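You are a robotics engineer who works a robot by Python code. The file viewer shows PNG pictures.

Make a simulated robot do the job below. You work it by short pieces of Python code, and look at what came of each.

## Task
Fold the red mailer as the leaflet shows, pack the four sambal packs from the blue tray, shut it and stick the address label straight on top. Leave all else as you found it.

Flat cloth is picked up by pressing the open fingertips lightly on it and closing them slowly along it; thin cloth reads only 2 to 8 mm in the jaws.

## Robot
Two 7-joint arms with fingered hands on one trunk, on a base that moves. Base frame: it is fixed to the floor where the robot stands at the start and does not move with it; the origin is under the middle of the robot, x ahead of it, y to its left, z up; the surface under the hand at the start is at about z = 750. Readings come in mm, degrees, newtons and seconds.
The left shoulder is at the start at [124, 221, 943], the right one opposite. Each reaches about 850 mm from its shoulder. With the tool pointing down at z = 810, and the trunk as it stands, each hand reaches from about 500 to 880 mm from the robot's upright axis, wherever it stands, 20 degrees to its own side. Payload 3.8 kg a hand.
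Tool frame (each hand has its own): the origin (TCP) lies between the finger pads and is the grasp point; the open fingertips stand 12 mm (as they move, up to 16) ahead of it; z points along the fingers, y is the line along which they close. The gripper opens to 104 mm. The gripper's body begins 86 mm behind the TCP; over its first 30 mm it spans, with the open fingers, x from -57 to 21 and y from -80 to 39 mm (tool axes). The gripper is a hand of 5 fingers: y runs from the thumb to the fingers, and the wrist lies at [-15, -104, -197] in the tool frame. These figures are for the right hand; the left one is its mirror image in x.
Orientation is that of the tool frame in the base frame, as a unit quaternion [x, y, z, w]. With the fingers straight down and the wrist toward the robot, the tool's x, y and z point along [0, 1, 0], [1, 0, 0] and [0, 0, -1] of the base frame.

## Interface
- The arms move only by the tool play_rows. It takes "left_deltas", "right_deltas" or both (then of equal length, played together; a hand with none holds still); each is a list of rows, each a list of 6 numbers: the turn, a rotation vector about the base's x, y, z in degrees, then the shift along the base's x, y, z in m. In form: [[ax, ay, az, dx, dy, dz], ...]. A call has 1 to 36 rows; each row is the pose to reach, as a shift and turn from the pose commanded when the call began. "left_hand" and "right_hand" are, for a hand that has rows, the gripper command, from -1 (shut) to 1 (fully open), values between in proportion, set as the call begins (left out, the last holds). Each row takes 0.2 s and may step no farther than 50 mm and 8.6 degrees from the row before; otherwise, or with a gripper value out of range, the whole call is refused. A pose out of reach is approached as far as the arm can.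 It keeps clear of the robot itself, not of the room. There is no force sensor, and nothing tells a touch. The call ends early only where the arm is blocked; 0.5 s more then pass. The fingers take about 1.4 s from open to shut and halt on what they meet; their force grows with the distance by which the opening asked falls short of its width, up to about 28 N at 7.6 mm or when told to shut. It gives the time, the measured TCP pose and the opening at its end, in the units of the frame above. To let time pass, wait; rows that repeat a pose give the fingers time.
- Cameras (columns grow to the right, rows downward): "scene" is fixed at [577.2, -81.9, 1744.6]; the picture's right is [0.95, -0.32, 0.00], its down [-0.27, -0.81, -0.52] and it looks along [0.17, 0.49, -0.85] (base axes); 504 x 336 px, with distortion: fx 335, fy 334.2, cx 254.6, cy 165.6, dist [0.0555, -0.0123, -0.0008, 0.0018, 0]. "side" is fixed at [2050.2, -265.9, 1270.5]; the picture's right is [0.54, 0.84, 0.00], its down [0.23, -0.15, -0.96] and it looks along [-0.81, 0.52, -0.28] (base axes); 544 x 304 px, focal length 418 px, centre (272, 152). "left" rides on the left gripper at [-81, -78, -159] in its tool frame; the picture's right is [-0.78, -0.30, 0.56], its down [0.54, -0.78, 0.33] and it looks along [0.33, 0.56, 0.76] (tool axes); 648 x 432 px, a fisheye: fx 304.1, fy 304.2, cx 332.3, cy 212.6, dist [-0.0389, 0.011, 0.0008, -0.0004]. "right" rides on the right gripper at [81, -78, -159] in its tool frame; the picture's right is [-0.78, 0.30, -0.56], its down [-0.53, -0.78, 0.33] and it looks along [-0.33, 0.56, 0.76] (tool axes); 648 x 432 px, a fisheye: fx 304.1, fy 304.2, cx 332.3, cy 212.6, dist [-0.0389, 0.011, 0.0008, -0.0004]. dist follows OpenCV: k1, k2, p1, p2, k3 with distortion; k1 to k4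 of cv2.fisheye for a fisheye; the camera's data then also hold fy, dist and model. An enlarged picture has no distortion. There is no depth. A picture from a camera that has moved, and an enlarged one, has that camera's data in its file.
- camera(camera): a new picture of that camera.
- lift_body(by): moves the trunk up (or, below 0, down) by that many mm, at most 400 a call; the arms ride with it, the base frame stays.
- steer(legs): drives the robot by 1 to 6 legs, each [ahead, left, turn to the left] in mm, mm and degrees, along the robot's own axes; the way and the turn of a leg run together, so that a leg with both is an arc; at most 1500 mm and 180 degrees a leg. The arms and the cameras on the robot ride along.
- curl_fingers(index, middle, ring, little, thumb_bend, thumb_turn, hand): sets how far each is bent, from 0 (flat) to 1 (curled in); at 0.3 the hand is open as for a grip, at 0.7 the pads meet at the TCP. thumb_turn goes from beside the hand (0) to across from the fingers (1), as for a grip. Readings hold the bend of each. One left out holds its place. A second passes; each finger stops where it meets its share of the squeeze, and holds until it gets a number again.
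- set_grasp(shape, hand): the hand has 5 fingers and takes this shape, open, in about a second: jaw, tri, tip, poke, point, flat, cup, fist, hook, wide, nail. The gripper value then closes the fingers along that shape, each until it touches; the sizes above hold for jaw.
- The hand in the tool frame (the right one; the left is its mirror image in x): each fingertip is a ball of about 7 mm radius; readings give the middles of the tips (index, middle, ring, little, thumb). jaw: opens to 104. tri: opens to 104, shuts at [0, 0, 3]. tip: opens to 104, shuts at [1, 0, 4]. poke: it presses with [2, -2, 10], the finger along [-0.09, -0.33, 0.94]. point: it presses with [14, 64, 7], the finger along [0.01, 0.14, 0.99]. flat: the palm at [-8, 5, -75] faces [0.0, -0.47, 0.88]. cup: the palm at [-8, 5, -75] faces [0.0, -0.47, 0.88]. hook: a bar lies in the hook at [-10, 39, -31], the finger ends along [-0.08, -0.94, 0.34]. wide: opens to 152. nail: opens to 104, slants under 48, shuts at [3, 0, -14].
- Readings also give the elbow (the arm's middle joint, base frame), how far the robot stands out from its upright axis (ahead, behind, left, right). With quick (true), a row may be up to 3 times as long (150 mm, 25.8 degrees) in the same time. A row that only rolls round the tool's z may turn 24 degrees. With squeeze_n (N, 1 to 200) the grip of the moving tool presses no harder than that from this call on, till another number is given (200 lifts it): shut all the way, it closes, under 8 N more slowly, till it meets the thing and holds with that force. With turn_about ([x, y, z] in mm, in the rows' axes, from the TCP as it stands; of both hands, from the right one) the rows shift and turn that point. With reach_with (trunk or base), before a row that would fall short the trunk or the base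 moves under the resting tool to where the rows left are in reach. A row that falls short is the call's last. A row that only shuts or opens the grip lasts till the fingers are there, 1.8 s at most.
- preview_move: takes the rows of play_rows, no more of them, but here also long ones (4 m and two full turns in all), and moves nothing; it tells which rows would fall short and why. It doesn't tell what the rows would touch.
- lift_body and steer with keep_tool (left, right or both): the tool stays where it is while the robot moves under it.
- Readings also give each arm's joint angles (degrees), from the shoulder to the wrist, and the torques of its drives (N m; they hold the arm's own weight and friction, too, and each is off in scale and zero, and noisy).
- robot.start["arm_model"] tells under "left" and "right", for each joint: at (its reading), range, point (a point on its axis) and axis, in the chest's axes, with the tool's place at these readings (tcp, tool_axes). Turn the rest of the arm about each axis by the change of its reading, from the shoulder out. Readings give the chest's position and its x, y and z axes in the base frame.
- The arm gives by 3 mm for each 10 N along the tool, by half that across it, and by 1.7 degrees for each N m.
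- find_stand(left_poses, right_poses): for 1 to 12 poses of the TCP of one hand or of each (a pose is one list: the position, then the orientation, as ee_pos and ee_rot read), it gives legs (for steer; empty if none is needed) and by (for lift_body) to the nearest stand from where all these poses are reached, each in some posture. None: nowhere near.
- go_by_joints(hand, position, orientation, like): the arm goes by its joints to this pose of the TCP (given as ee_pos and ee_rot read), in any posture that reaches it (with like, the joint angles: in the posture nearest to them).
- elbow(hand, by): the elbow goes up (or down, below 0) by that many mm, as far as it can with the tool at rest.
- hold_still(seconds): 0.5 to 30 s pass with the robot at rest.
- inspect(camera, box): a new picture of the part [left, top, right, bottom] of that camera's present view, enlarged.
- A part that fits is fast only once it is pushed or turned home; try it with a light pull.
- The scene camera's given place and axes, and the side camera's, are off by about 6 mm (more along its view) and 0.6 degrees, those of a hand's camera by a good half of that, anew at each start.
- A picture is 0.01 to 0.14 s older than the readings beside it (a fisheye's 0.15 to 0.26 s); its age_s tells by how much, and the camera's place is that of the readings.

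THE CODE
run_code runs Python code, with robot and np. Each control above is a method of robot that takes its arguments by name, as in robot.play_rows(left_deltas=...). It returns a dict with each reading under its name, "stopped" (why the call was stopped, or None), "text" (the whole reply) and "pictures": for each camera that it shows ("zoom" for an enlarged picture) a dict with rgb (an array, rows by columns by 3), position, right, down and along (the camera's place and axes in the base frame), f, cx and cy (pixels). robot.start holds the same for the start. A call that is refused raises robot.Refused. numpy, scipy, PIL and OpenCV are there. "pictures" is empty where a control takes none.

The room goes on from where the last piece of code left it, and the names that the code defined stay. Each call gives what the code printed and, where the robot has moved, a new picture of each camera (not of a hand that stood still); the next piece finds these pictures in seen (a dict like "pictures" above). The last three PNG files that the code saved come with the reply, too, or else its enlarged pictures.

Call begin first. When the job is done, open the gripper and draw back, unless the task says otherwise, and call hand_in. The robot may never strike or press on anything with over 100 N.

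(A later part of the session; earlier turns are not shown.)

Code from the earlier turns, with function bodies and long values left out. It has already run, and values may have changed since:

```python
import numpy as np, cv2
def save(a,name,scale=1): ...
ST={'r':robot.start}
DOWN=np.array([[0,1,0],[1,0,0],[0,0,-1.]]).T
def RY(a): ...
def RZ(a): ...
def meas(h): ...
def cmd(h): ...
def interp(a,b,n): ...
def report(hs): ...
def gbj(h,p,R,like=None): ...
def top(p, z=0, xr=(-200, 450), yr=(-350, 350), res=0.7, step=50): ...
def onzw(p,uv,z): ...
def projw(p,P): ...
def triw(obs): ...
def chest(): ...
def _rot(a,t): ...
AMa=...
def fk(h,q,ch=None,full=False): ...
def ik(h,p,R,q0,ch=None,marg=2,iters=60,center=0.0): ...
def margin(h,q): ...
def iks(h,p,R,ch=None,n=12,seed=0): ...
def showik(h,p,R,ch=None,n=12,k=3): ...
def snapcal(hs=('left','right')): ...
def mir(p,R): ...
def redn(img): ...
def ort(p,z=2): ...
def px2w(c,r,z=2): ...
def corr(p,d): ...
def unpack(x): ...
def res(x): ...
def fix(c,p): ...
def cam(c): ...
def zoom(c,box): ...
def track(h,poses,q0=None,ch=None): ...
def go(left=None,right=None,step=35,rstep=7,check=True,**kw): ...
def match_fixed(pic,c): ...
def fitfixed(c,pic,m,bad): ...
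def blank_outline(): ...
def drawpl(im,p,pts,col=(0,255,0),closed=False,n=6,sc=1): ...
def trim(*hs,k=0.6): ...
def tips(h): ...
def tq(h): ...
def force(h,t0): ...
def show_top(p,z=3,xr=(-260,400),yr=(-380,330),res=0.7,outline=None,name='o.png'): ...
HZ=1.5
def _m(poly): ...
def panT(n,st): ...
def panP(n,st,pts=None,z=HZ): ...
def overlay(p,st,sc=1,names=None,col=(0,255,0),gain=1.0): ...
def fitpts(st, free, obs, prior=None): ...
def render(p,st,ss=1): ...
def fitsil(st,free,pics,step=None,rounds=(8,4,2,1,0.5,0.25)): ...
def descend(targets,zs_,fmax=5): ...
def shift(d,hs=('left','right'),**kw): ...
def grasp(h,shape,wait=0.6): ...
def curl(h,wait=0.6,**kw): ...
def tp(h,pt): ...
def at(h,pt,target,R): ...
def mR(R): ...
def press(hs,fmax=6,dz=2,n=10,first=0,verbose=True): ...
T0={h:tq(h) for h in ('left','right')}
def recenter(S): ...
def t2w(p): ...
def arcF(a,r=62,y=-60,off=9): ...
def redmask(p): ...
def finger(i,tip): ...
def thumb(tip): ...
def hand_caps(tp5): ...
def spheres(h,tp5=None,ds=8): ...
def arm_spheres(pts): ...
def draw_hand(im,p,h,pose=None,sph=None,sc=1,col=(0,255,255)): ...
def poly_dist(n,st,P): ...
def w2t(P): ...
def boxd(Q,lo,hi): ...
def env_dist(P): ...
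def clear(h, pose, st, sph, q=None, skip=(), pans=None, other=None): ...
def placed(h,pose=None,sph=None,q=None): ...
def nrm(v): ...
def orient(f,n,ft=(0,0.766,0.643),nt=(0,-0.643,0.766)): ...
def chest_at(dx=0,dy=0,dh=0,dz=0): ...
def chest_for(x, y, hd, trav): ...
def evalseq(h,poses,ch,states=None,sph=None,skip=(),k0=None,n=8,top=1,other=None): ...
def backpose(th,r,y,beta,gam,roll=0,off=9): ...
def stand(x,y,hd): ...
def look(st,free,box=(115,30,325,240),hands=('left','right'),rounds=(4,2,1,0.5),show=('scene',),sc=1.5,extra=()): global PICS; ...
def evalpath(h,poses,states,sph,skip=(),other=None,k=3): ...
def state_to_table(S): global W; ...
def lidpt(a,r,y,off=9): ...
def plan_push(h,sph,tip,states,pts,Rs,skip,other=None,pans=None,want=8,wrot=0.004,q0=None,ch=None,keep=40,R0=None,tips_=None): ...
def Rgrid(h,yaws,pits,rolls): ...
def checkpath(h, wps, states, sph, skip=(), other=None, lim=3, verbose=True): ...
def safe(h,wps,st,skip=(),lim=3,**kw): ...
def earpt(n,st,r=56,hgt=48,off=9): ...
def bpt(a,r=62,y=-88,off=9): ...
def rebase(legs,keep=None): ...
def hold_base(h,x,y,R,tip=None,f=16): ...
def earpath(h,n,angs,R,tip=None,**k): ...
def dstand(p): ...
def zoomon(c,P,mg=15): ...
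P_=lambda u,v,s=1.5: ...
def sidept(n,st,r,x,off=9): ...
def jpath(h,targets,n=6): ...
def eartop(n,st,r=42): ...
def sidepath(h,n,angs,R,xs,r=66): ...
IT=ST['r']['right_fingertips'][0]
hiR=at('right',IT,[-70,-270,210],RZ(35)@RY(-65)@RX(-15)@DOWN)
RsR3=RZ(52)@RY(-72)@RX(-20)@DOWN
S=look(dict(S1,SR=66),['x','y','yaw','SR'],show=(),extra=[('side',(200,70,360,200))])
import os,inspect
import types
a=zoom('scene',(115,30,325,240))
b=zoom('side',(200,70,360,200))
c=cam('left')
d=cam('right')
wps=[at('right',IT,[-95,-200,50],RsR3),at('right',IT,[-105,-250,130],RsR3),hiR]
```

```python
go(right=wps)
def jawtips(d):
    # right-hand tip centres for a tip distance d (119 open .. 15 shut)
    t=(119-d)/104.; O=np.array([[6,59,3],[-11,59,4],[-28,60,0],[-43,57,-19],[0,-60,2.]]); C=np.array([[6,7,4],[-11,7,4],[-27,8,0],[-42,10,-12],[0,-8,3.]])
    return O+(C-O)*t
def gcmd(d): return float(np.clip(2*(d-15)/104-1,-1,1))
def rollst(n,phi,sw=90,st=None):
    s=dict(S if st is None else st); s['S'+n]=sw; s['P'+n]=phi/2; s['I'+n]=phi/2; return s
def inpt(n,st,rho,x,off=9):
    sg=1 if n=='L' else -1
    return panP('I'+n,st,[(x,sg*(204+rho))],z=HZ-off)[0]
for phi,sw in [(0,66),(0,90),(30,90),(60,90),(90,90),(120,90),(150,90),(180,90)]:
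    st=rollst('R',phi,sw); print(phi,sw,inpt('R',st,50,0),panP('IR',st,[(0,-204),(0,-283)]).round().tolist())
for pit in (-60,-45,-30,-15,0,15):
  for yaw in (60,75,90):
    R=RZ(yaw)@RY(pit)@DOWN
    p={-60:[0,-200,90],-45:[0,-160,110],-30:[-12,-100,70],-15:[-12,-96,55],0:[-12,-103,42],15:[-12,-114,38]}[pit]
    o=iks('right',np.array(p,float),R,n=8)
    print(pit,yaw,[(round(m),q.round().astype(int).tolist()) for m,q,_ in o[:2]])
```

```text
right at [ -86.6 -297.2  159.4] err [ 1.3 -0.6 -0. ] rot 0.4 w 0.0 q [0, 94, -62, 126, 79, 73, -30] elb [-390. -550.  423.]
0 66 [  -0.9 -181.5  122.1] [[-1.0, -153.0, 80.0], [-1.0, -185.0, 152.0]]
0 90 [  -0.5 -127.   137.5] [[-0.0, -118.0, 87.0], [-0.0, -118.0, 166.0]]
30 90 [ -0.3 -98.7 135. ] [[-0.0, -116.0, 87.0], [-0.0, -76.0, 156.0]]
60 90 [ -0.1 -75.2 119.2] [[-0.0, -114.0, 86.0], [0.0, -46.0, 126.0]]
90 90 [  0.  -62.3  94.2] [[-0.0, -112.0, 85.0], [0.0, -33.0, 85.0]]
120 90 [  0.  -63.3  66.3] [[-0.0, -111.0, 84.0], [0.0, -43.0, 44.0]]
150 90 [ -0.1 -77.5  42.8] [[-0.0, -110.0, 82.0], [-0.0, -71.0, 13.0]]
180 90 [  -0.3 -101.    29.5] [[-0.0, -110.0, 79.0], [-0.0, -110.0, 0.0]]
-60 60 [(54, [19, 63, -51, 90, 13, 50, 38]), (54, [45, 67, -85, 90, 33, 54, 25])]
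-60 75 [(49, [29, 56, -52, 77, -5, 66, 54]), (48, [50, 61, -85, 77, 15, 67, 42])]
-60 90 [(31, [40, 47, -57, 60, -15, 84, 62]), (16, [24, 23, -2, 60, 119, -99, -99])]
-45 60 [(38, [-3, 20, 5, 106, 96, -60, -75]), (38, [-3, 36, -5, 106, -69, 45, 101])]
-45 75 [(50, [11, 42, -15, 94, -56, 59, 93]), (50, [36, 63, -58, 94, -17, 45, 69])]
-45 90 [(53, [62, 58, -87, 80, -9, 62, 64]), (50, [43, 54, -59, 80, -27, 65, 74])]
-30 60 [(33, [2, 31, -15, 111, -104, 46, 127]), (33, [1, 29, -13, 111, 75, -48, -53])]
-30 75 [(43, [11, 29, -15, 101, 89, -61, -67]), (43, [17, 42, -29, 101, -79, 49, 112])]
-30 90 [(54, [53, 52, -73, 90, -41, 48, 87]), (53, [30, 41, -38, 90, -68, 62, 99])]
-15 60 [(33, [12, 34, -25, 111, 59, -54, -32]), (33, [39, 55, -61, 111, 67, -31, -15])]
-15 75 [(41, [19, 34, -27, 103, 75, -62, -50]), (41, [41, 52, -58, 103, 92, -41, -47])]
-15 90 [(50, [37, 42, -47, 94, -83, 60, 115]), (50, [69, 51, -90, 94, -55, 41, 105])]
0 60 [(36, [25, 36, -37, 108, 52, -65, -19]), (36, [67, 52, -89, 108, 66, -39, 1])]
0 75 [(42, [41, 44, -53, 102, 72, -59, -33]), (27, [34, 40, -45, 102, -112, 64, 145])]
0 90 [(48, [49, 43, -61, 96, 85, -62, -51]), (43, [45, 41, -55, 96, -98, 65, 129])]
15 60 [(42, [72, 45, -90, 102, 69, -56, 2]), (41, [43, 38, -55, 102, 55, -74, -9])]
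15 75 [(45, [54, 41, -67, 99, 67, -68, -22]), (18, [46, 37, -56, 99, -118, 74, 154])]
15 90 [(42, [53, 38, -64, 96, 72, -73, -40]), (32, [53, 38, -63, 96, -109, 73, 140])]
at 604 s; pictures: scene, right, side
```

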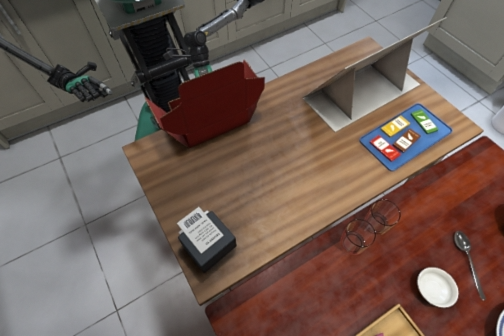

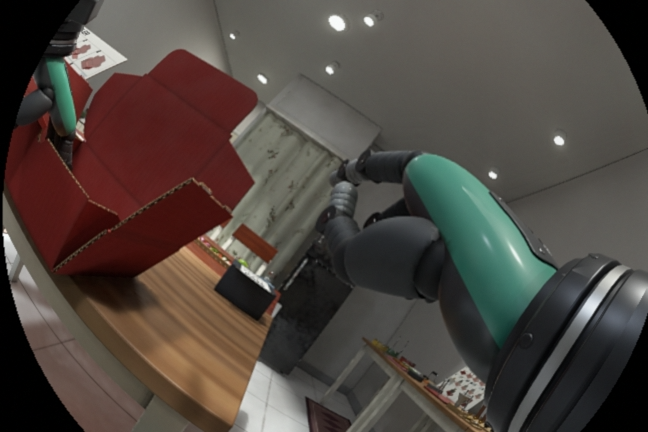

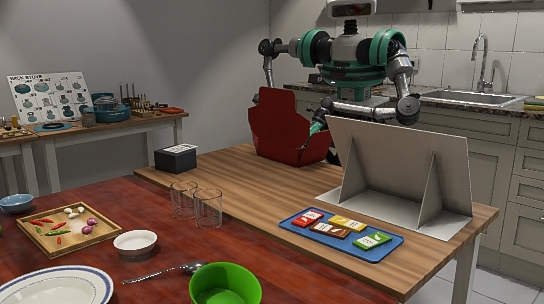

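```python
def rollpose(n,phi,sw,pit,d,rho=50,x=0,yaw=90):
    h='right' if n=='R' else 'left'
    R=RZ(yaw)@RY(pit)@DOWN
    if n=='L': R=mR(R)
    R=RZ(S['yaw'])@R
    st=rollst(n,phi,sw); return at(h,jawtips(d)[1],inpt(n,st,rho,x),R),st
def rollpinch(n,phi,rho=50,x=0,zt=35,ot=10.0):
    sg=1 if n=='L' else -1; st=rollst(n,phi); Fp=inpt(n,st,rho,x); Tp=panP('S'+n,st,[(x,sg*(118+zt))],z=HZ-ot)[0]
    v=Fp-Tp; d=np.hypot(v[1],v[2]); pit=-np.degrees(np.arctan2(v[2],abs(v[1])))-np.degrees(np.arctan2(2,d))*0
    ps,st=rollpose(n,phi,90,pit,d,rho,x); return ps,st,d,pit
seqR=[(0,58,-60),(0,66,-60),(0,78,-56),(0,90,-52),(20,90,-50),(40,90,-48),(60,90,-46),(75,90,-44)]
P1=[rollpose('R',p,s,pt,89) for p,s,pt in seqR]
P2=[rollpinch('R',p) for p in (90,105,120,135,150,165,180)]
oth=placed('left')
poses=[p[0] for p in P1]+[p[0] for p in P2]; sts=[p[1] for p in P1]+[p[1] for p in P2]; ds=[89]*len(P1)+[p[2] for p in P2]
sts[0]=sts[1]
tr=track('right',interp(cmd('right'),poses[0],8)+poses)[8:]
for ps,st,d,o in zip(poses,sts,ds,tr):
    sp=spheres('right',jawtips(d))
    print(st['SR'],st['PR']*2,'d %.0f'%d,ps[0].round(),o[0].round(),round(o[1]),clear('right',ps,st,sp,q=(o[3],),other=oth)[:4], clear('right',ps,st,sp,skip=[(('i2','m2','r2','l2','t2'),('IR','SR'))],pans=('IR','SR','PR'))[:1])
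print([round(p[3]) for p in P2])
```

```text
66 0.0 d 89 [ -12. -223.   76.] [ 39.  48. -58.  57. -14.  87.  59.] 0 [(19.0, 'm2', 'IR'), (27.8, 't2', 'table'), (46.2, 'm2', 'PR'), (53.2, 'm2', 'SR')] [(20.4, 'm1', 'IR')]
66 0.0 d 89 [ -12. -207.   86.] [ 38.  49. -57.  62. -14.  84.  60.] 0 [(0.2, 'm2', 'IR'), (37.9, 't2', 'table'), (42.0, 'm2', 'PR'), (46.7, 'l2', 'WR')] [(1.5, 'm1', 'IR')]
78 0.0 d 89 [ -12. -183.   98.] [ 39.  52. -57.  72. -16.  75.  64.] 0 [(0.2, 'm2', 'IR'), (39.3, 'l2', 'WR'), (42.0, 'm2', 'PR'), (49.9, 'm2', 'SR')] [(3.9, 'm1', 'IR')]
90 0.0 d 89 [ -12. -157.  105.] [ 40.  54. -58.  78. -19.  68.  67.] 0 [(0.2, 'm2', 'IR'), (37.5, 'l0', 'WR'), (42.0, 'm2', 'PR'), (49.9, 'm2', 'SR')] [(6.1, 'm1', 'IR')]
90 20.0 d 89 [ -12. -139.  106.] [ 41.  53. -59.  81. -22.  64.  69.] 0 [(0.2, 'm2', 'IR'), (35.9, 't2', 'FER'), (36.9, 'l0', 'WR'), (39.0, 't2', 'SR')] [(10.7, 'm1', 'IR')]
90 40.0 d 89 [ -11. -122.  101.] [ 42.  52. -60.  83. -24.  61.  71.] 0 [(0.2, 'm2', 'IR'), (20.0, 't2', 'FER'), (23.3, 't2', 'SR'), (26.0, 't2', 'PR')] [(14.2, 'm1', 'IR')]
90 60.0 d 89 [ -11. -109.   90.] [ 42.  50. -61.  83. -27.  58.  72.] 0 [(0.2, 'm2', 'IR'), (7.4, 't2', 'FER'), (10.8, 't2', 'SR'), (17.6, 't2', 'BER')] [(16.4, 'm1', 'IR')]
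90 75.0 d 89 [ -11. -102.   80.] [ 43.  49. -62.  83. -29.  56.  73.] 0 [(0.2, 'm2', 'IR'), (1.5, 't2', 'FER'), (4.9, 't2', 'SR'), (13.2, 't2', 'BER')] [(16.0, 'i1', 'IR')]
90 90.0 d 87 [-11. -97.  69.] [ 43.  49. -64.  83. -32.  55.  75.] 0 [(-1.7, 't2', 'FER'), (0.2, 'm2', 'IR'), (1.6, 't2', 'SR'), (11.0, 't2', 'BER')] [(14.6, 'i1', 'IR')]
90 105.0 d 80 [-11. -96.  62.] [ 48.  50. -68.  87. -40.  50.  84.] 0 [(-1.9, 't2', 'FER'), (0.2, 'm2', 'IR'), (1.4, 't2', 'SR'), (10.8, 't2', 'BER')] [(14.3, 'i1', 'IR')]
90 120.0 d 71 [-11. -97.  55.] [ 54.  51. -73.  90. -50.  46.  94.] 0 [(-2.2, 't2', 'FER'), (0.2, 'm2', 'IR'), (1.1, 't2', 'SR'), (10.7, 't2', 'BER')] [(13.6, 'i1', 'IR')]
90 135.0 d 62 [-11. -99.  49.] [ 60.  51. -79.  93. -61.  44. 106.] 0 [(-2.4, 't2', 'FER'), (0.2, 'm2', 'IR'), (0.9, 't2', 'SR'), (10.6, 't2', 'BER')] [(13.0, 'i1', 'IR')]
90 150.0 d 51 [ -11. -103.   44.] [ 65.  49. -84.  95. -72.  46. 119.] 0 [(-2.6, 't2', 'FER'), (0.2, 'm2', 'IR'), (0.7, 't2', 'SR'), (10.4, 't2', 'BER')] [(12.1, 'i1', 'IR')]
90 165.0 d 40 [ -11. -107.   40.] [ 69.  46. -87.  96. -84.  50. 132.] 0 [(-2.9, 't2', 'FER'), (0.2, 'm2', 'IR'), (0.4, 't2', 'SR'), (7.4, 't0', 'PR')] [(7.4, 't0', 'PR')]
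90 180.0 d 28 [ -11. -113.   37.] [ 72.  42. -89.  96. -96.  59. 143.] 0 [(-3.1, 't2', 'FER'), (0.2, 'm2', 'IR'), (0.2, 't2', 'SR'), (2.1, 't0', 'PR')] [(2.1, 't0', 'PR')]
[-41, -33, -25, -16, -7, 3, 15]
at 604 s; pictures: none, as the robot has not moved
```

```python
grasp('right','jaw',1.4)
go(right=(None,None),rh=gcmd(89),hold=3,quiet=True); print(ST['r']['right_fingertips'],ST['r']['right_gripper_width'])
pre=(poses[0][0]+[-10,-35,25],poses[0][1])
safe('right',[pre,poses[0]],S,lim=8,step=30)
go(right=(None,None),hold=1,quiet=True); trim('right'); go(right=poses[0]); print(tips('right'))
S=look(S,[],show=('scene','right'))
```

```text
right jaw [[6.7, 58.4, 3.1], [-10.7, 58.4, 4.5], [-28.6, 59.1, 0.1], [-42.6, 56.8, -18.7], [0.6, -60.5, 0.9]] [0.31, 0.3, 0.3, 0.31, 0.34, 0.97]
[[6.1, 44.0, 3.6], [-11.5, 43.7, 4.3], [-26.8, 44.8, 0.6], [-42.6, 46.1, -14.8], [0.2, -45.0, 3.2]] 73.3
right path [(43.0, 'i2', 'IR'), (20.3, 'm2', 'IR')] q [ 38.  48. -56.  57. -15.  88.  60.]
right at [ -11.7 -225.1   79.1] err [ 0.6 -2.   3.1] rot 0.4 w 73.2 q [40, 49, -59, 58, -12, 87, 59] elb [-276. -453.  264.]
right at [ -11.4 -223.7   76.9] err [ 0.9 -0.7  0.9] rot 0.3 w 73.2 q [40, 49, -59, 57, -12, 88, 59] elb [-276. -454.  262.]
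[[ -17.3 -198.6  113.2]
 [   0.3 -198.3  112.6]
 [  15.6 -201.1  115.5]
 [  31.2 -214.   124.3]
 [ -11.7 -243.5   36.3]]
at 615 s; pictures: scene, right, side, o0.png, o1.png
```

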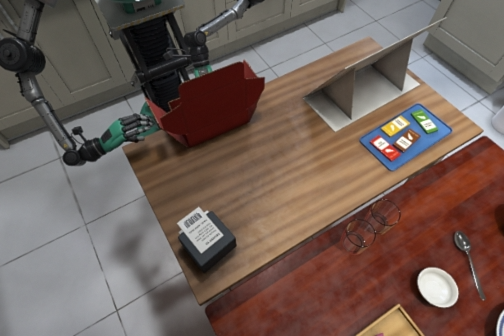

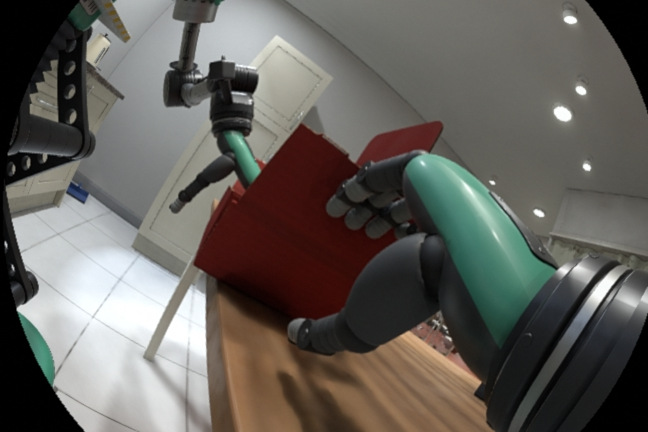

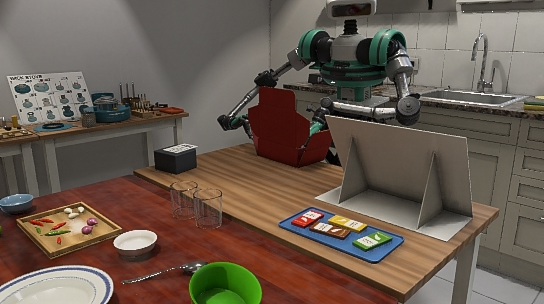

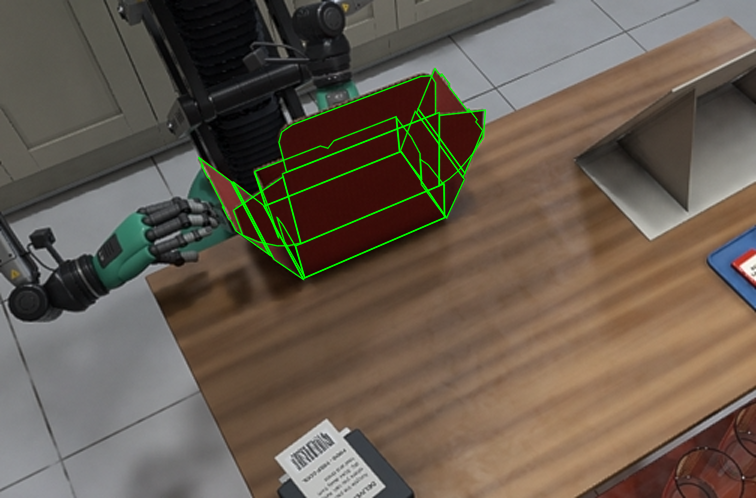

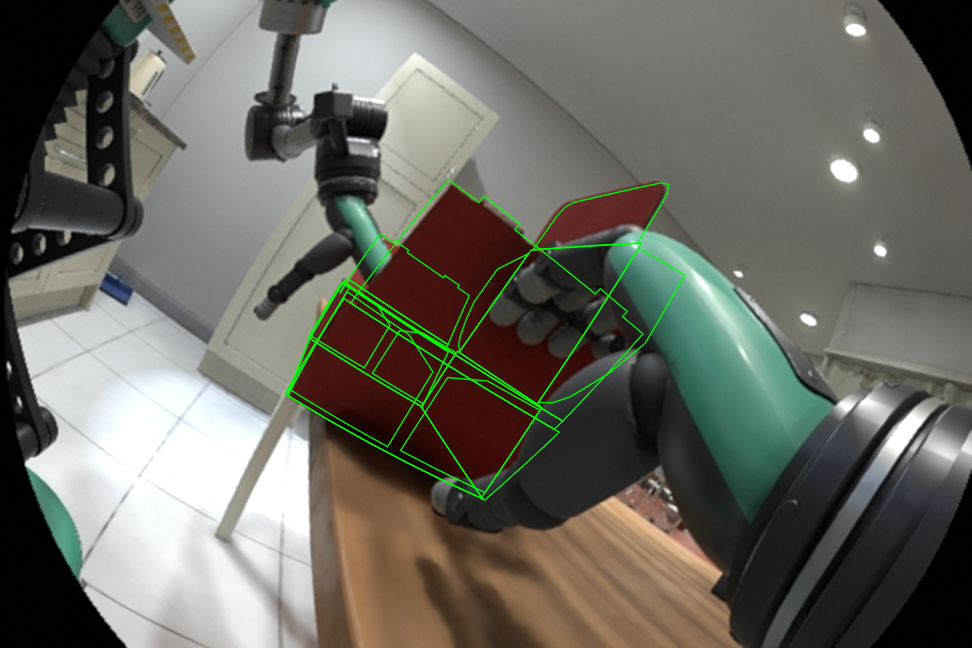

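```python
T0['right']=tq('right')
go(right=poses[1:6],step=14,rstep=5); print(force('right',T0['right']),force('left',T0['left']),ST['r']['right_fingertips'])
S=look(rollst('R',40),['x','y','yaw','SR','PR','IR','B'],show=('scene','right','left'))
```

```text
right at [  -9.5 -123.6  101.7] err [ 1.9 -1.2  0.6] rot 0.5 w 71.3 q [45, 53, -65, 82, -20, 61, 69] elb [-271. -465.  281.]
[-1.3 -5.   0.3] [ 3.9 -1.3 15.4] [[5.7, 45.4, 2.5], [-10.8, 42.0, 2.9], [-26.8, 44.8, 0.6], [-42.6, 46.1, -14.8], [0.2, -45.0, 3.2]]
{'x': 1.0, 'y': 0.0, 'yaw': -0.6, 'SR': 90, 'PR': 18.5, 'IR': 20.0, 'B': 90.5} cost 2948
at 619 s; pictures: scene, right, side, o0.png, o1.png, o2.png
```

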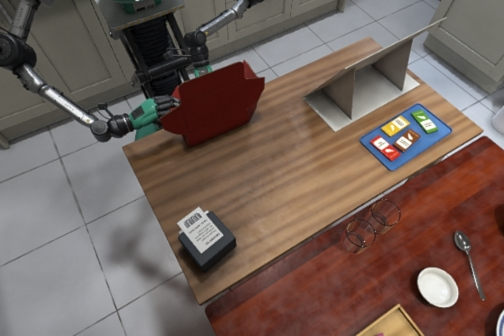

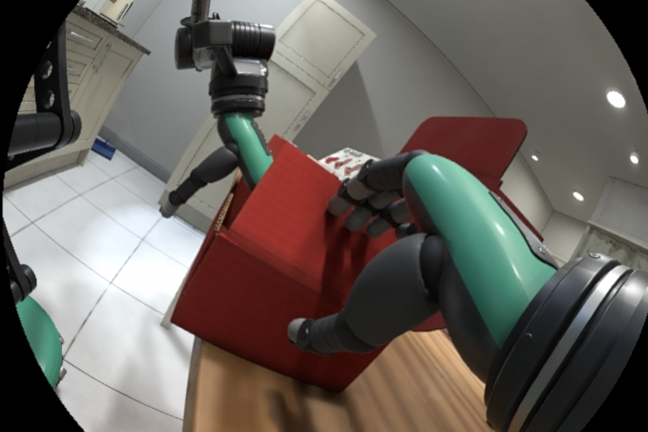

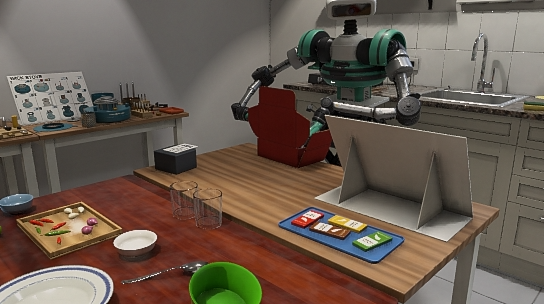

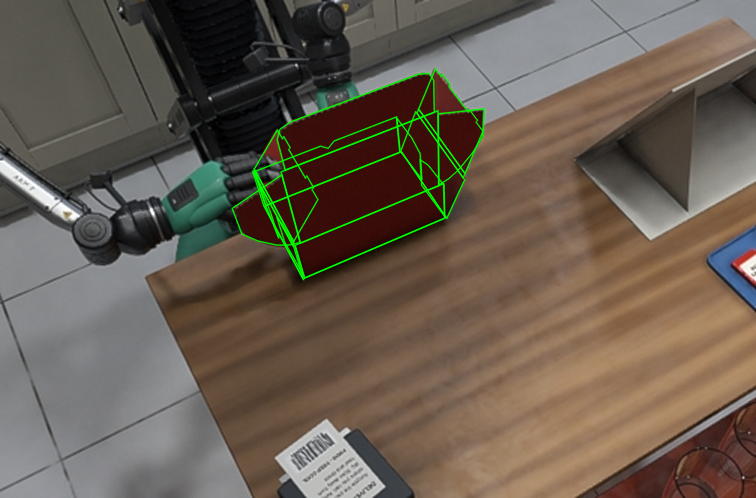

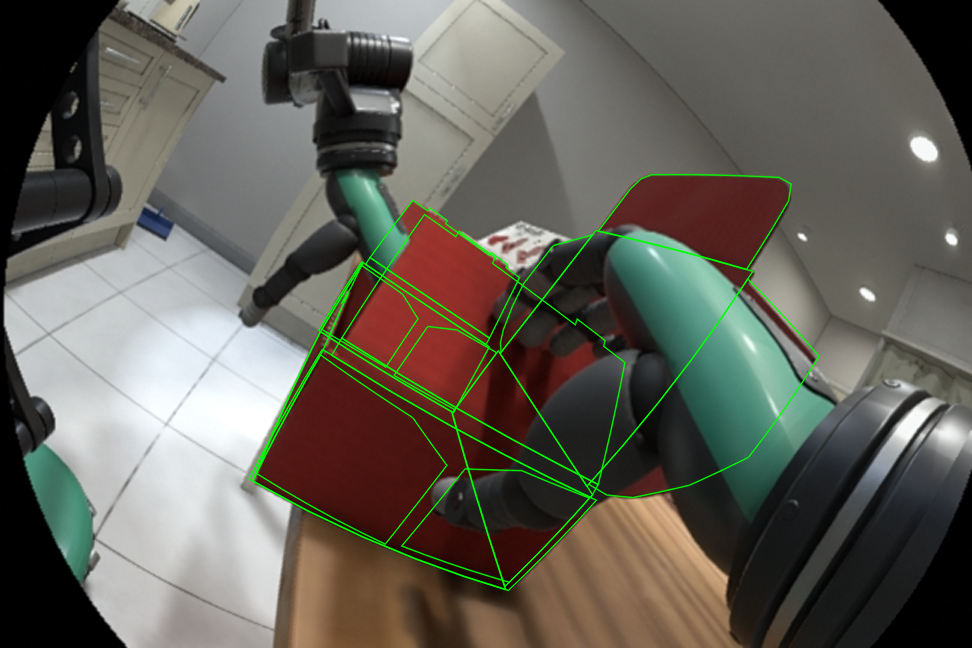

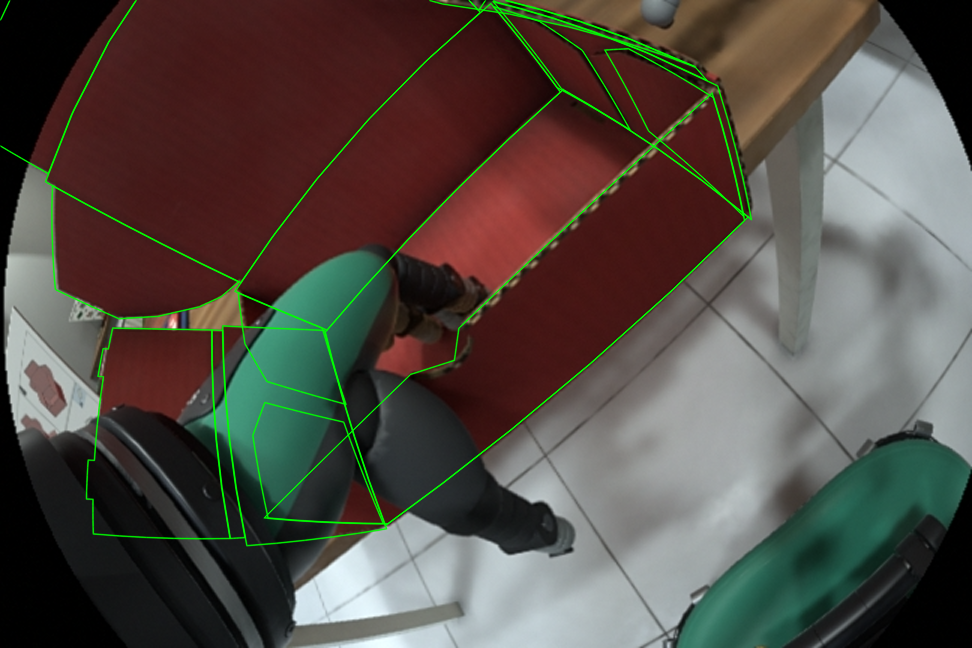

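```python
go(right=poses[6:9],step=10,rstep=5); print(force('right',T0['right']),force('left',T0['left']),ST['r']['right_fingertips'],tips('right'))
S=look(rollst('R',90),['x','y','yaw','SR','PR','IR','B'],show=('right','left'))
```

```text
right at [-10.8 -97.9  68.9] err [ 0.5 -0.5  0.2] rot 0.4 w 73.9 q [48, 50, -69, 82, -27, 54, 72] elb [-259. -455.  280.]
[-2.2 -5.3  0.5] [ 2.6  0.4 15.5] [[6.2, 44.8, 4.3], [-10.7, 44.1, 4.4], [-26.8, 44.8, 0.6], [-42.6, 46.1, -14.8], [0.2, -45.0, 3.2]] [[ -16.7  -61.4   95.4]
 [   0.2  -62.    94.8]
 [  16.3  -64.1   98.1]
 [  32.1  -73.4  110.4]
 [ -11.3 -129.4   36.7]]
{'x': 1.0, 'y': 0.0, 'yaw': -0.6, 'SR': 90, 'PR': 62.5, 'IR': 31.0, 'B': 90.5} cost 3213
at 623 s; pictures: scene, right, side, o0.png, o1.png
```

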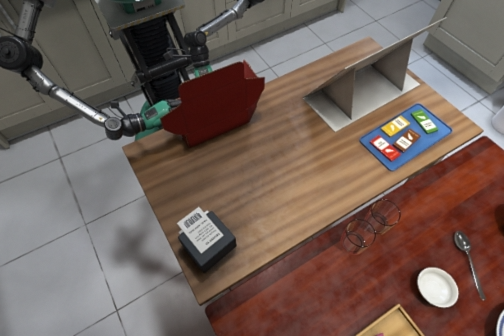

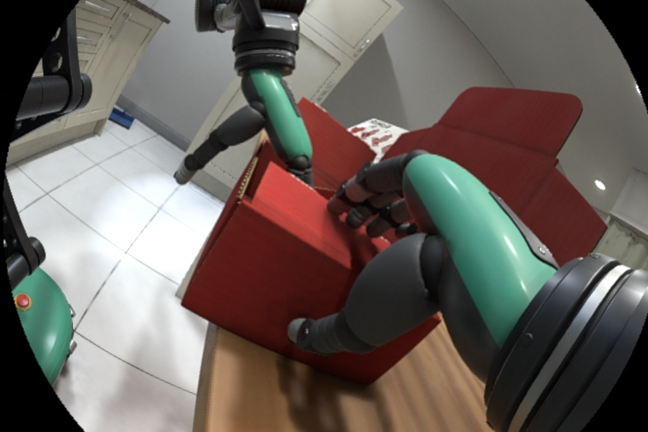

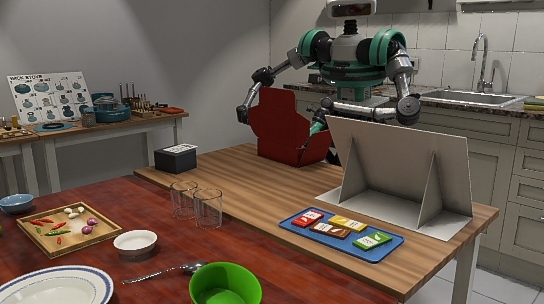

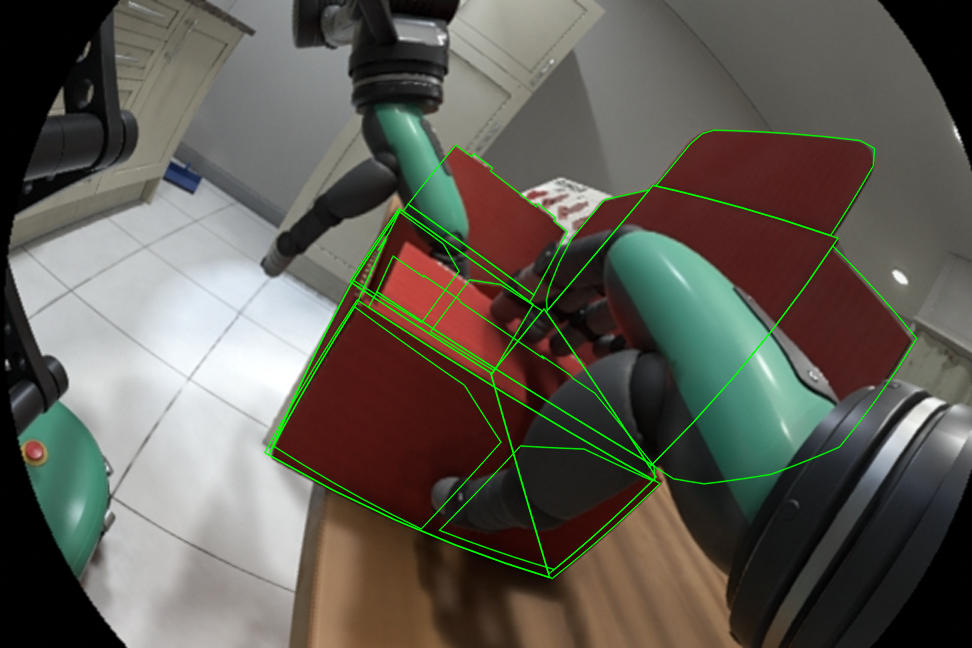

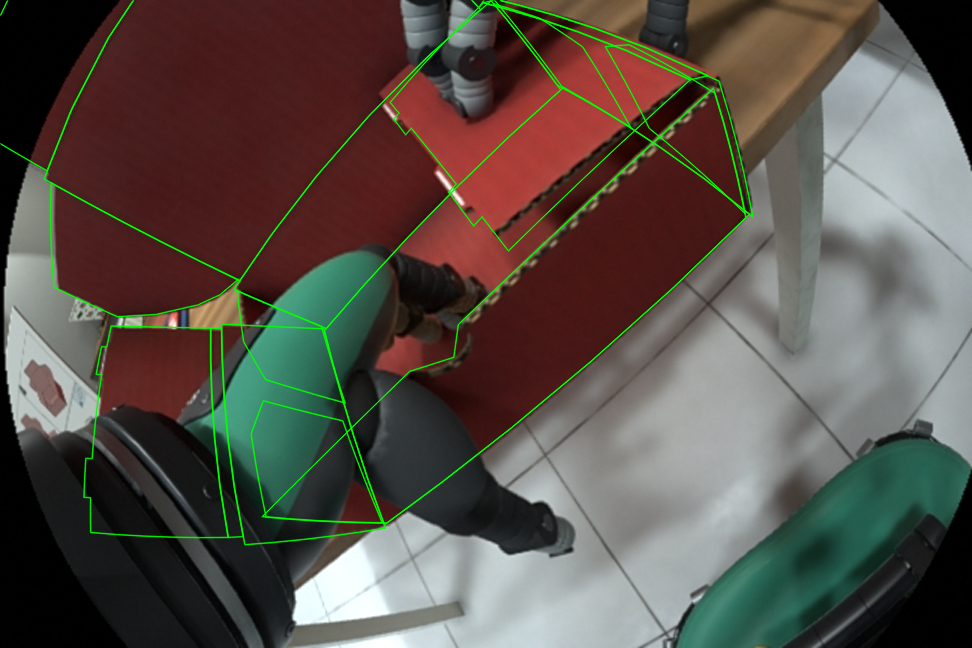

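```python
for ph in (105,120,135,150):
    ps,st,d,pit=rollpinch('R',ph,x=0)
    go(right=ps,rh=gcmd(d),step=10,rstep=6,quiet=True)
    print(ph,'d %.0f'%d,'err',meas('right')[0]-ps[0],force('right',T0['right']),tips('right')[[0,1,2,4]].round().tolist(),[round(x) for x in ST['r']['right_joint angles']])
S=look(rollst('R',150),['x','y','yaw'],show=('right','left'))
```

```text
105 d 80 err [ 1.7 -0.7 -0.7] [-4.2 -5.8  1.8] [[-15.0, -63.0, 78.0], [2.0, -62.0, 79.0], [18.0, -67.0, 80.0], [-10.0, -124.0, 40.0]] [53, 51, -74, 86, -35, 48, 81]
120 d 71 err [ 0.8 -2.  -0.8] [-5.  -8.2  2.7] [[-16.0, -66.0, 65.0], [2.0, -66.0, 65.0], [17.0, -68.0, 69.0], [-11.0, -126.0, 39.0]] [59, 52, -80, 90, -44, 44, 91]
135 d 62 err [ 1.9 -1.  -0.3] [ -8.1 -11.6   6.5] [[-14.0, -70.0, 54.0], [2.0, -70.0, 53.0], [18.0, -68.0, 57.0], [-11.0, -126.0, 39.0]] [66, 51, -87, 92, -54, 42, 103]
150 d 51 err [2.4 0.1 0.8] [ -7.2 -10.3   5.9] [[-15.0, -77.0, 44.0], [2.0, -77.0, 45.0], [19.0, -71.0, 48.0], [-10.0, -124.0, 40.0]] [73, 49, -94, 94, -66, 42, 116]
{'x': 1.0, 'y': -1.0, 'yaw': -0.3} cost 2836
at 629 s; pictures: scene, right, side, o0.png, o1.png
```

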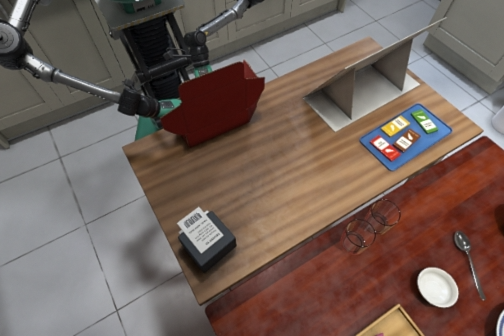

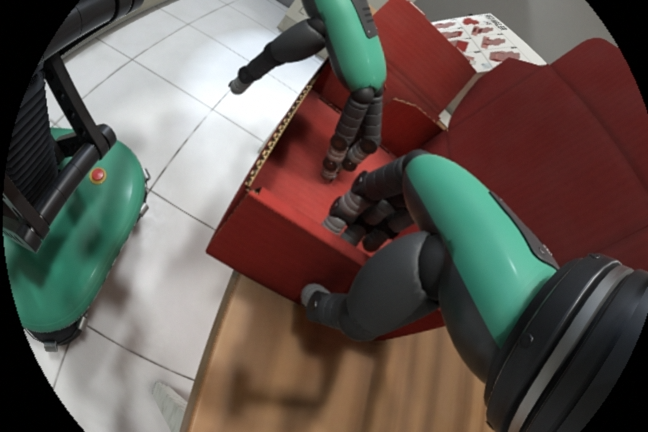

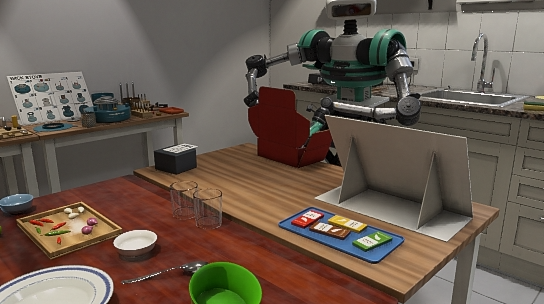

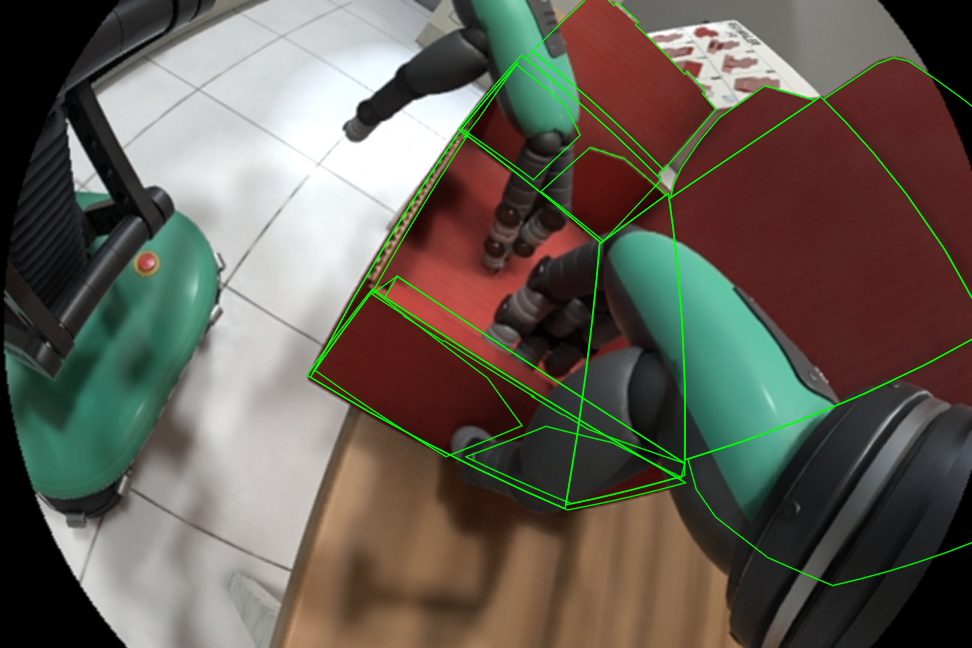

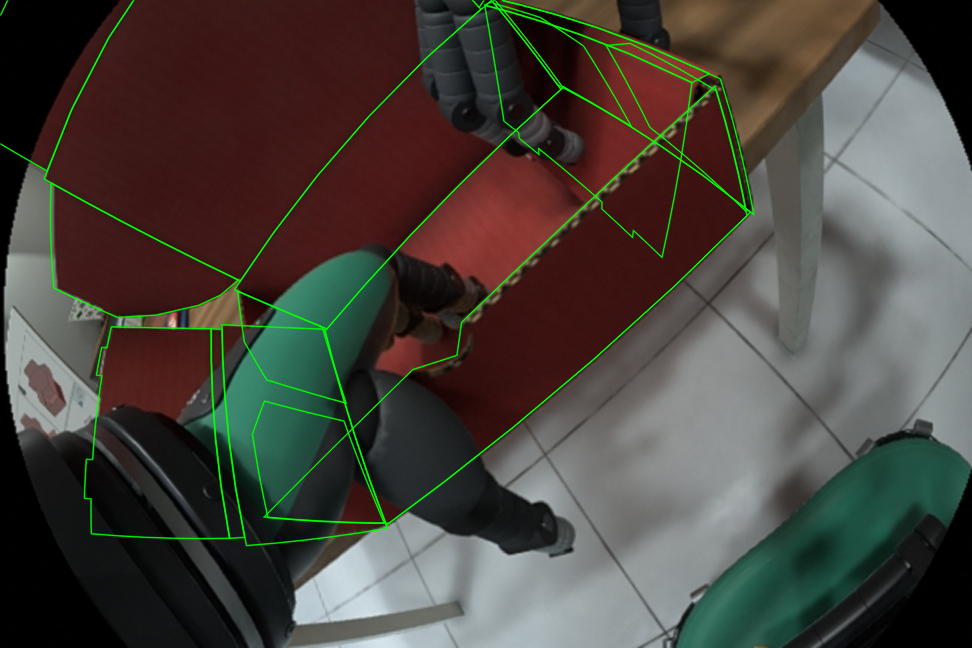

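```python
for ph in (165,176):
    ps,st,d,pit=rollpinch('R',ph,x=0)
    go(right=ps,rh=gcmd(d),step=10,rstep=6,quiet=True,hold=1)
    print(ph,'d %.0f'%d,'err',meas('right')[0]-ps[0],force('right',T0['right']),tips('right')[[0,1,2,4]].round().tolist(),[round(x) for x in ST['r']['right_joint angles']],ST['r']['right_gripper_width'])
S=look(rollst('R',176),['x','y','yaw'],show=())
save(np.clip(zoom('left',(290,0,540,190))['rgb']*1.6,0,255),'a.png')
save(np.clip(zoom('right',(190,120,460,360))['rgb']*1.6,0,255),'b.png')
```

```text
165 d 40 err [ 1.5 -1.1 -0.6] [ -9.5 -12.4   6.7] [[-15.0, -91.0, 34.0], [2.0, -90.0, 35.0], [18.0, -87.0, 39.0], [-11.0, -124.0, 37.0]] [79, 46, -100, 95, -76, 44, 129] 24.2
176 d 31 err [2.3 3.2 2.3] [-10.4  -7.1  11.2] [[-15.0, -92.0, 33.0], [2.0, -91.0, 34.0], [19.0, -92.0, 36.0], [-10.0, -124.0, 40.0]] [83, 42, -103, 96, -83, 48, 139] 22.5
{'x': 1.0, 'y': -1.5, 'yaw': -0.1} cost 3495
at 635 s; pictures: scene, right, side, a.png, b.png
```

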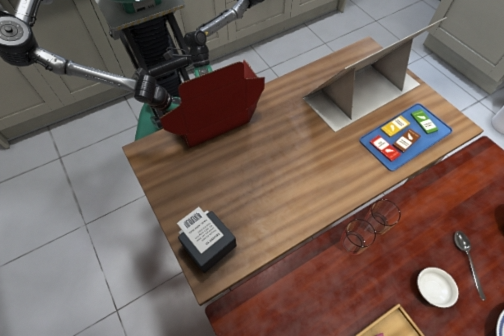

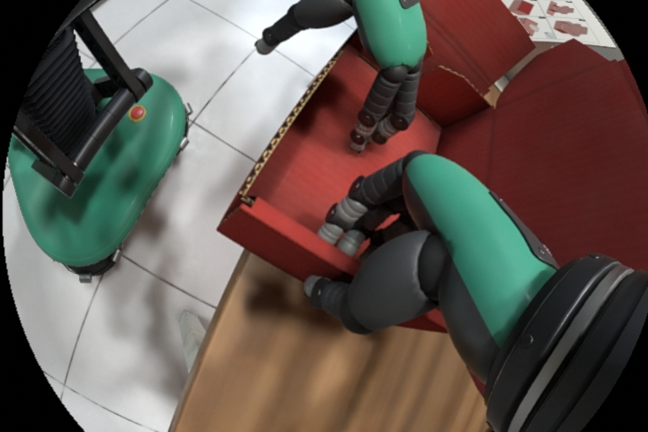

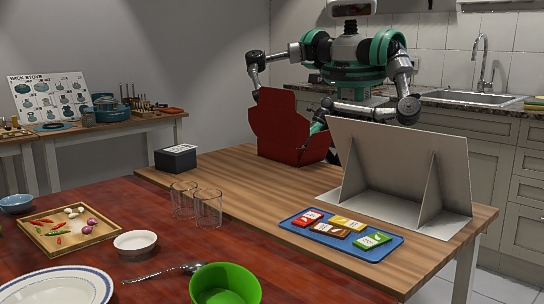

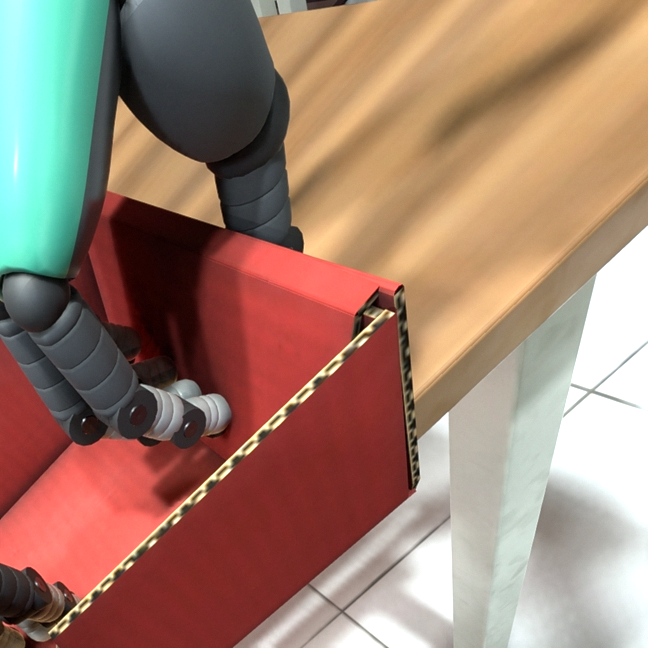

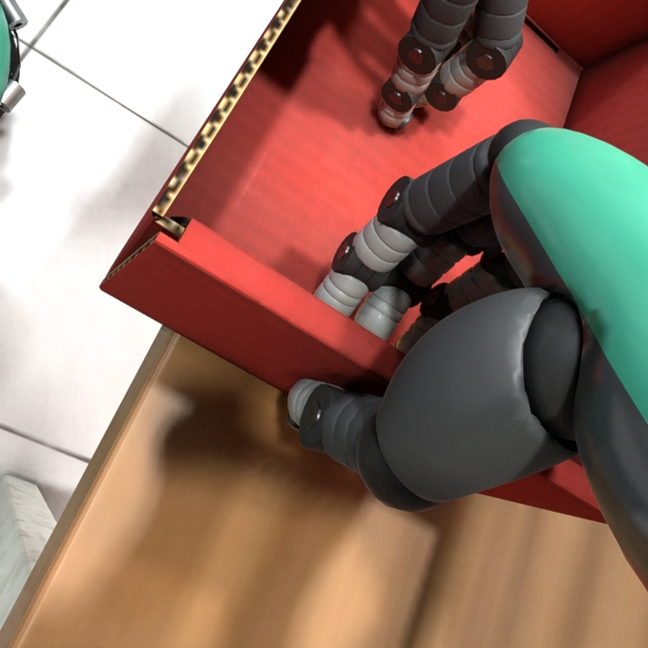

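```python
a=zoom('left',(320,50,440,170)); 
im=np.clip(a['rgb']*2.2,0,255).astype(np.uint8); save(im,'a.png',1.3)
save(overlay(a,rollst('R',180),1.3,names=['IR','PR','SR','base','F'],gain=2.2),'b.png')
b=zoom('right',(225,170,305,250)); save(overlay(b,rollst('R',180),1.3,names=['IR','PR','SR','F'],gain=1.8),'c.png')
print(ST['r']['right_fingertips'],ST['r']['right_bend'])
```

```text
[[6.6, 18.0, 3.3], [-10.5, 19.1, 2.0], [-27.3, 17.8, 0.4], [-40.9, 16.9, -12.1], [1.3, -14.5, 2.1]] [0.63, 0.61, 0.62, 0.64, 0.63, 1.0]
at 638 s; pictures: a.png, b.png, c.png
```

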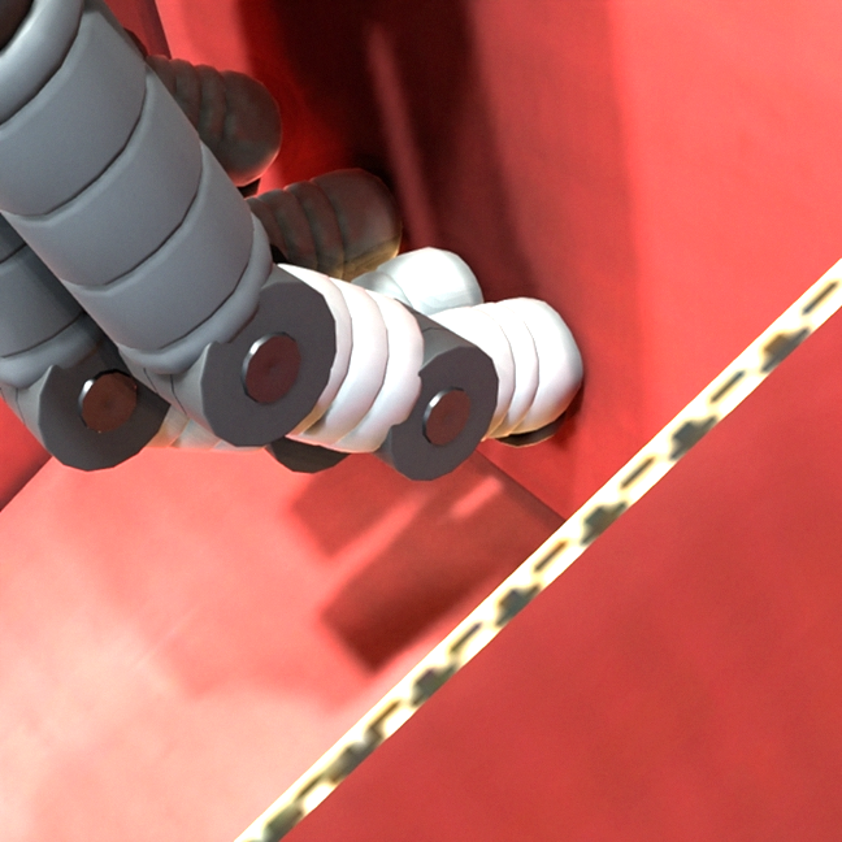

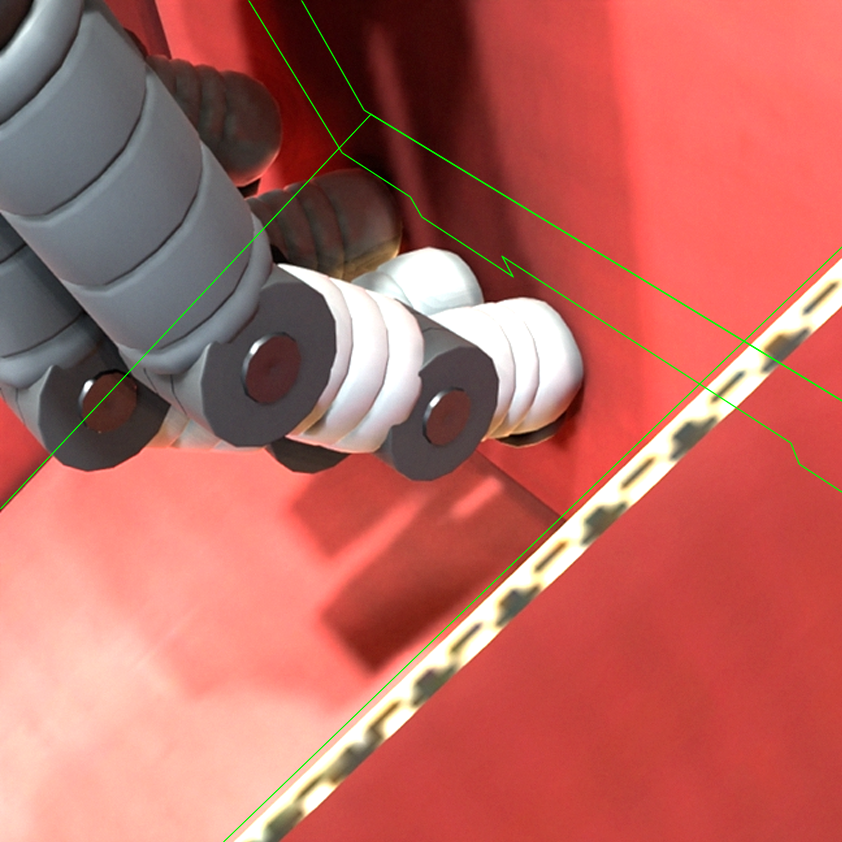

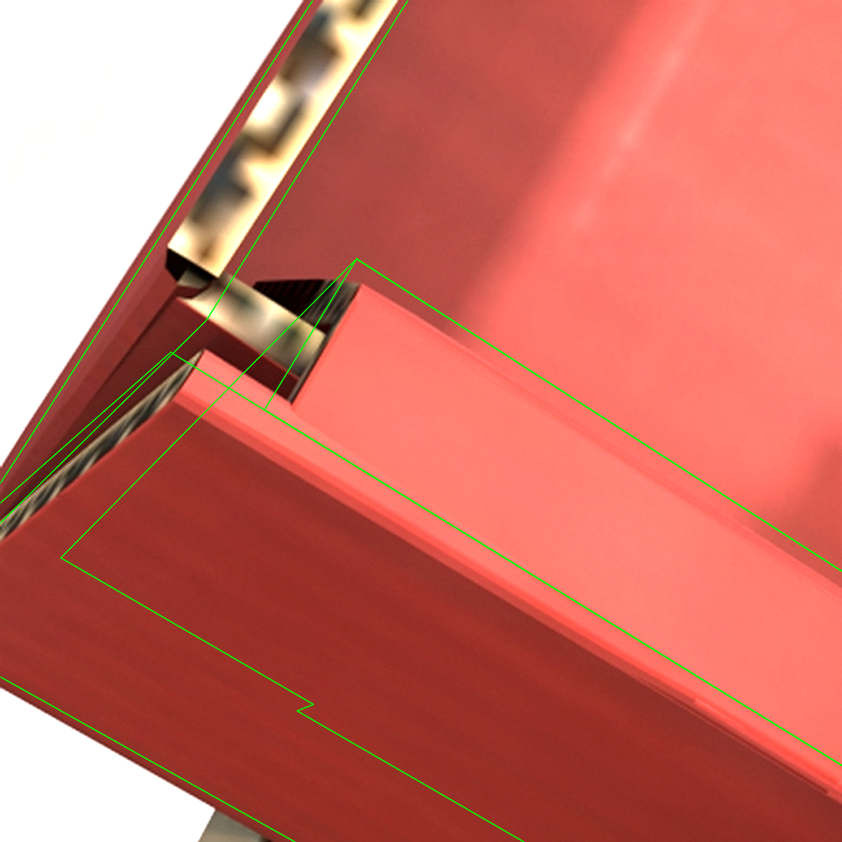

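```python
print(cmd('right')[0],meas('right')[0])
def Rside(n,pit,yaw=90):
    R=RZ(yaw)@RY(pit)@DOWN
    return RZ(S['yaw'])@(mR(R) if n=='L' else R)
for pit,p in ((5,[-10.5,-110,38]),(-3,[-10.5,-110,38]),(-10,[-10.5,-110.5,38])):
    go(right=(np.array(p),Rside('R',pit)),rh=-1,step=5,rstep=4,quiet=True,hold=1)
    print(pit,'err',meas('right')[0]-cmd('right')[0],force('right',T0['right']),tips('right')[[0,1,2,4]].round().tolist(),ST['r']['right_gripper_width'])
S=look(rollst('R',180),['x','y','yaw'],show=())
a=zoom('left',(300,20,480,200)); save(overlay(a,rollst('R',180),1.3,names=['IR','PR','SR','base','F'],gain=2.0),'a.png')
```

```text
[ -10.6 -112.5   37.3] [  -8.3 -109.2   39.6]
5 err [ 0.9 -1.1  2.3] [ -8.8 -13.2   9.7] [[-15.0, -96.0, 36.0], [3.0, -95.0, 36.0], [17.0, -95.0, 40.0], [-11.0, -124.0, 41.0]] 19.5
-3 err [ 2.1 -5.   0.3] [ -8.2 -16.5   7.9] [[-14.0, -101.0, 36.0], [2.0, -100.0, 36.0], [20.0, -101.0, 41.0], [-9.0, -125.0, 38.0]] 17.6
-10 err [ 1.1 -4.6 -1.1] [ -7.3 -18.2   5. ] [[-16.0, -102.0, 36.0], [2.0, -102.0, 36.0], [18.0, -103.0, 41.0], [-11.0, -122.0, 36.0]] 15.9
{'x': 0.0, 'y': 2.0, 'yaw': -0.3} cost 2783
at 644 s; pictures: scene, right, side, a.png
```

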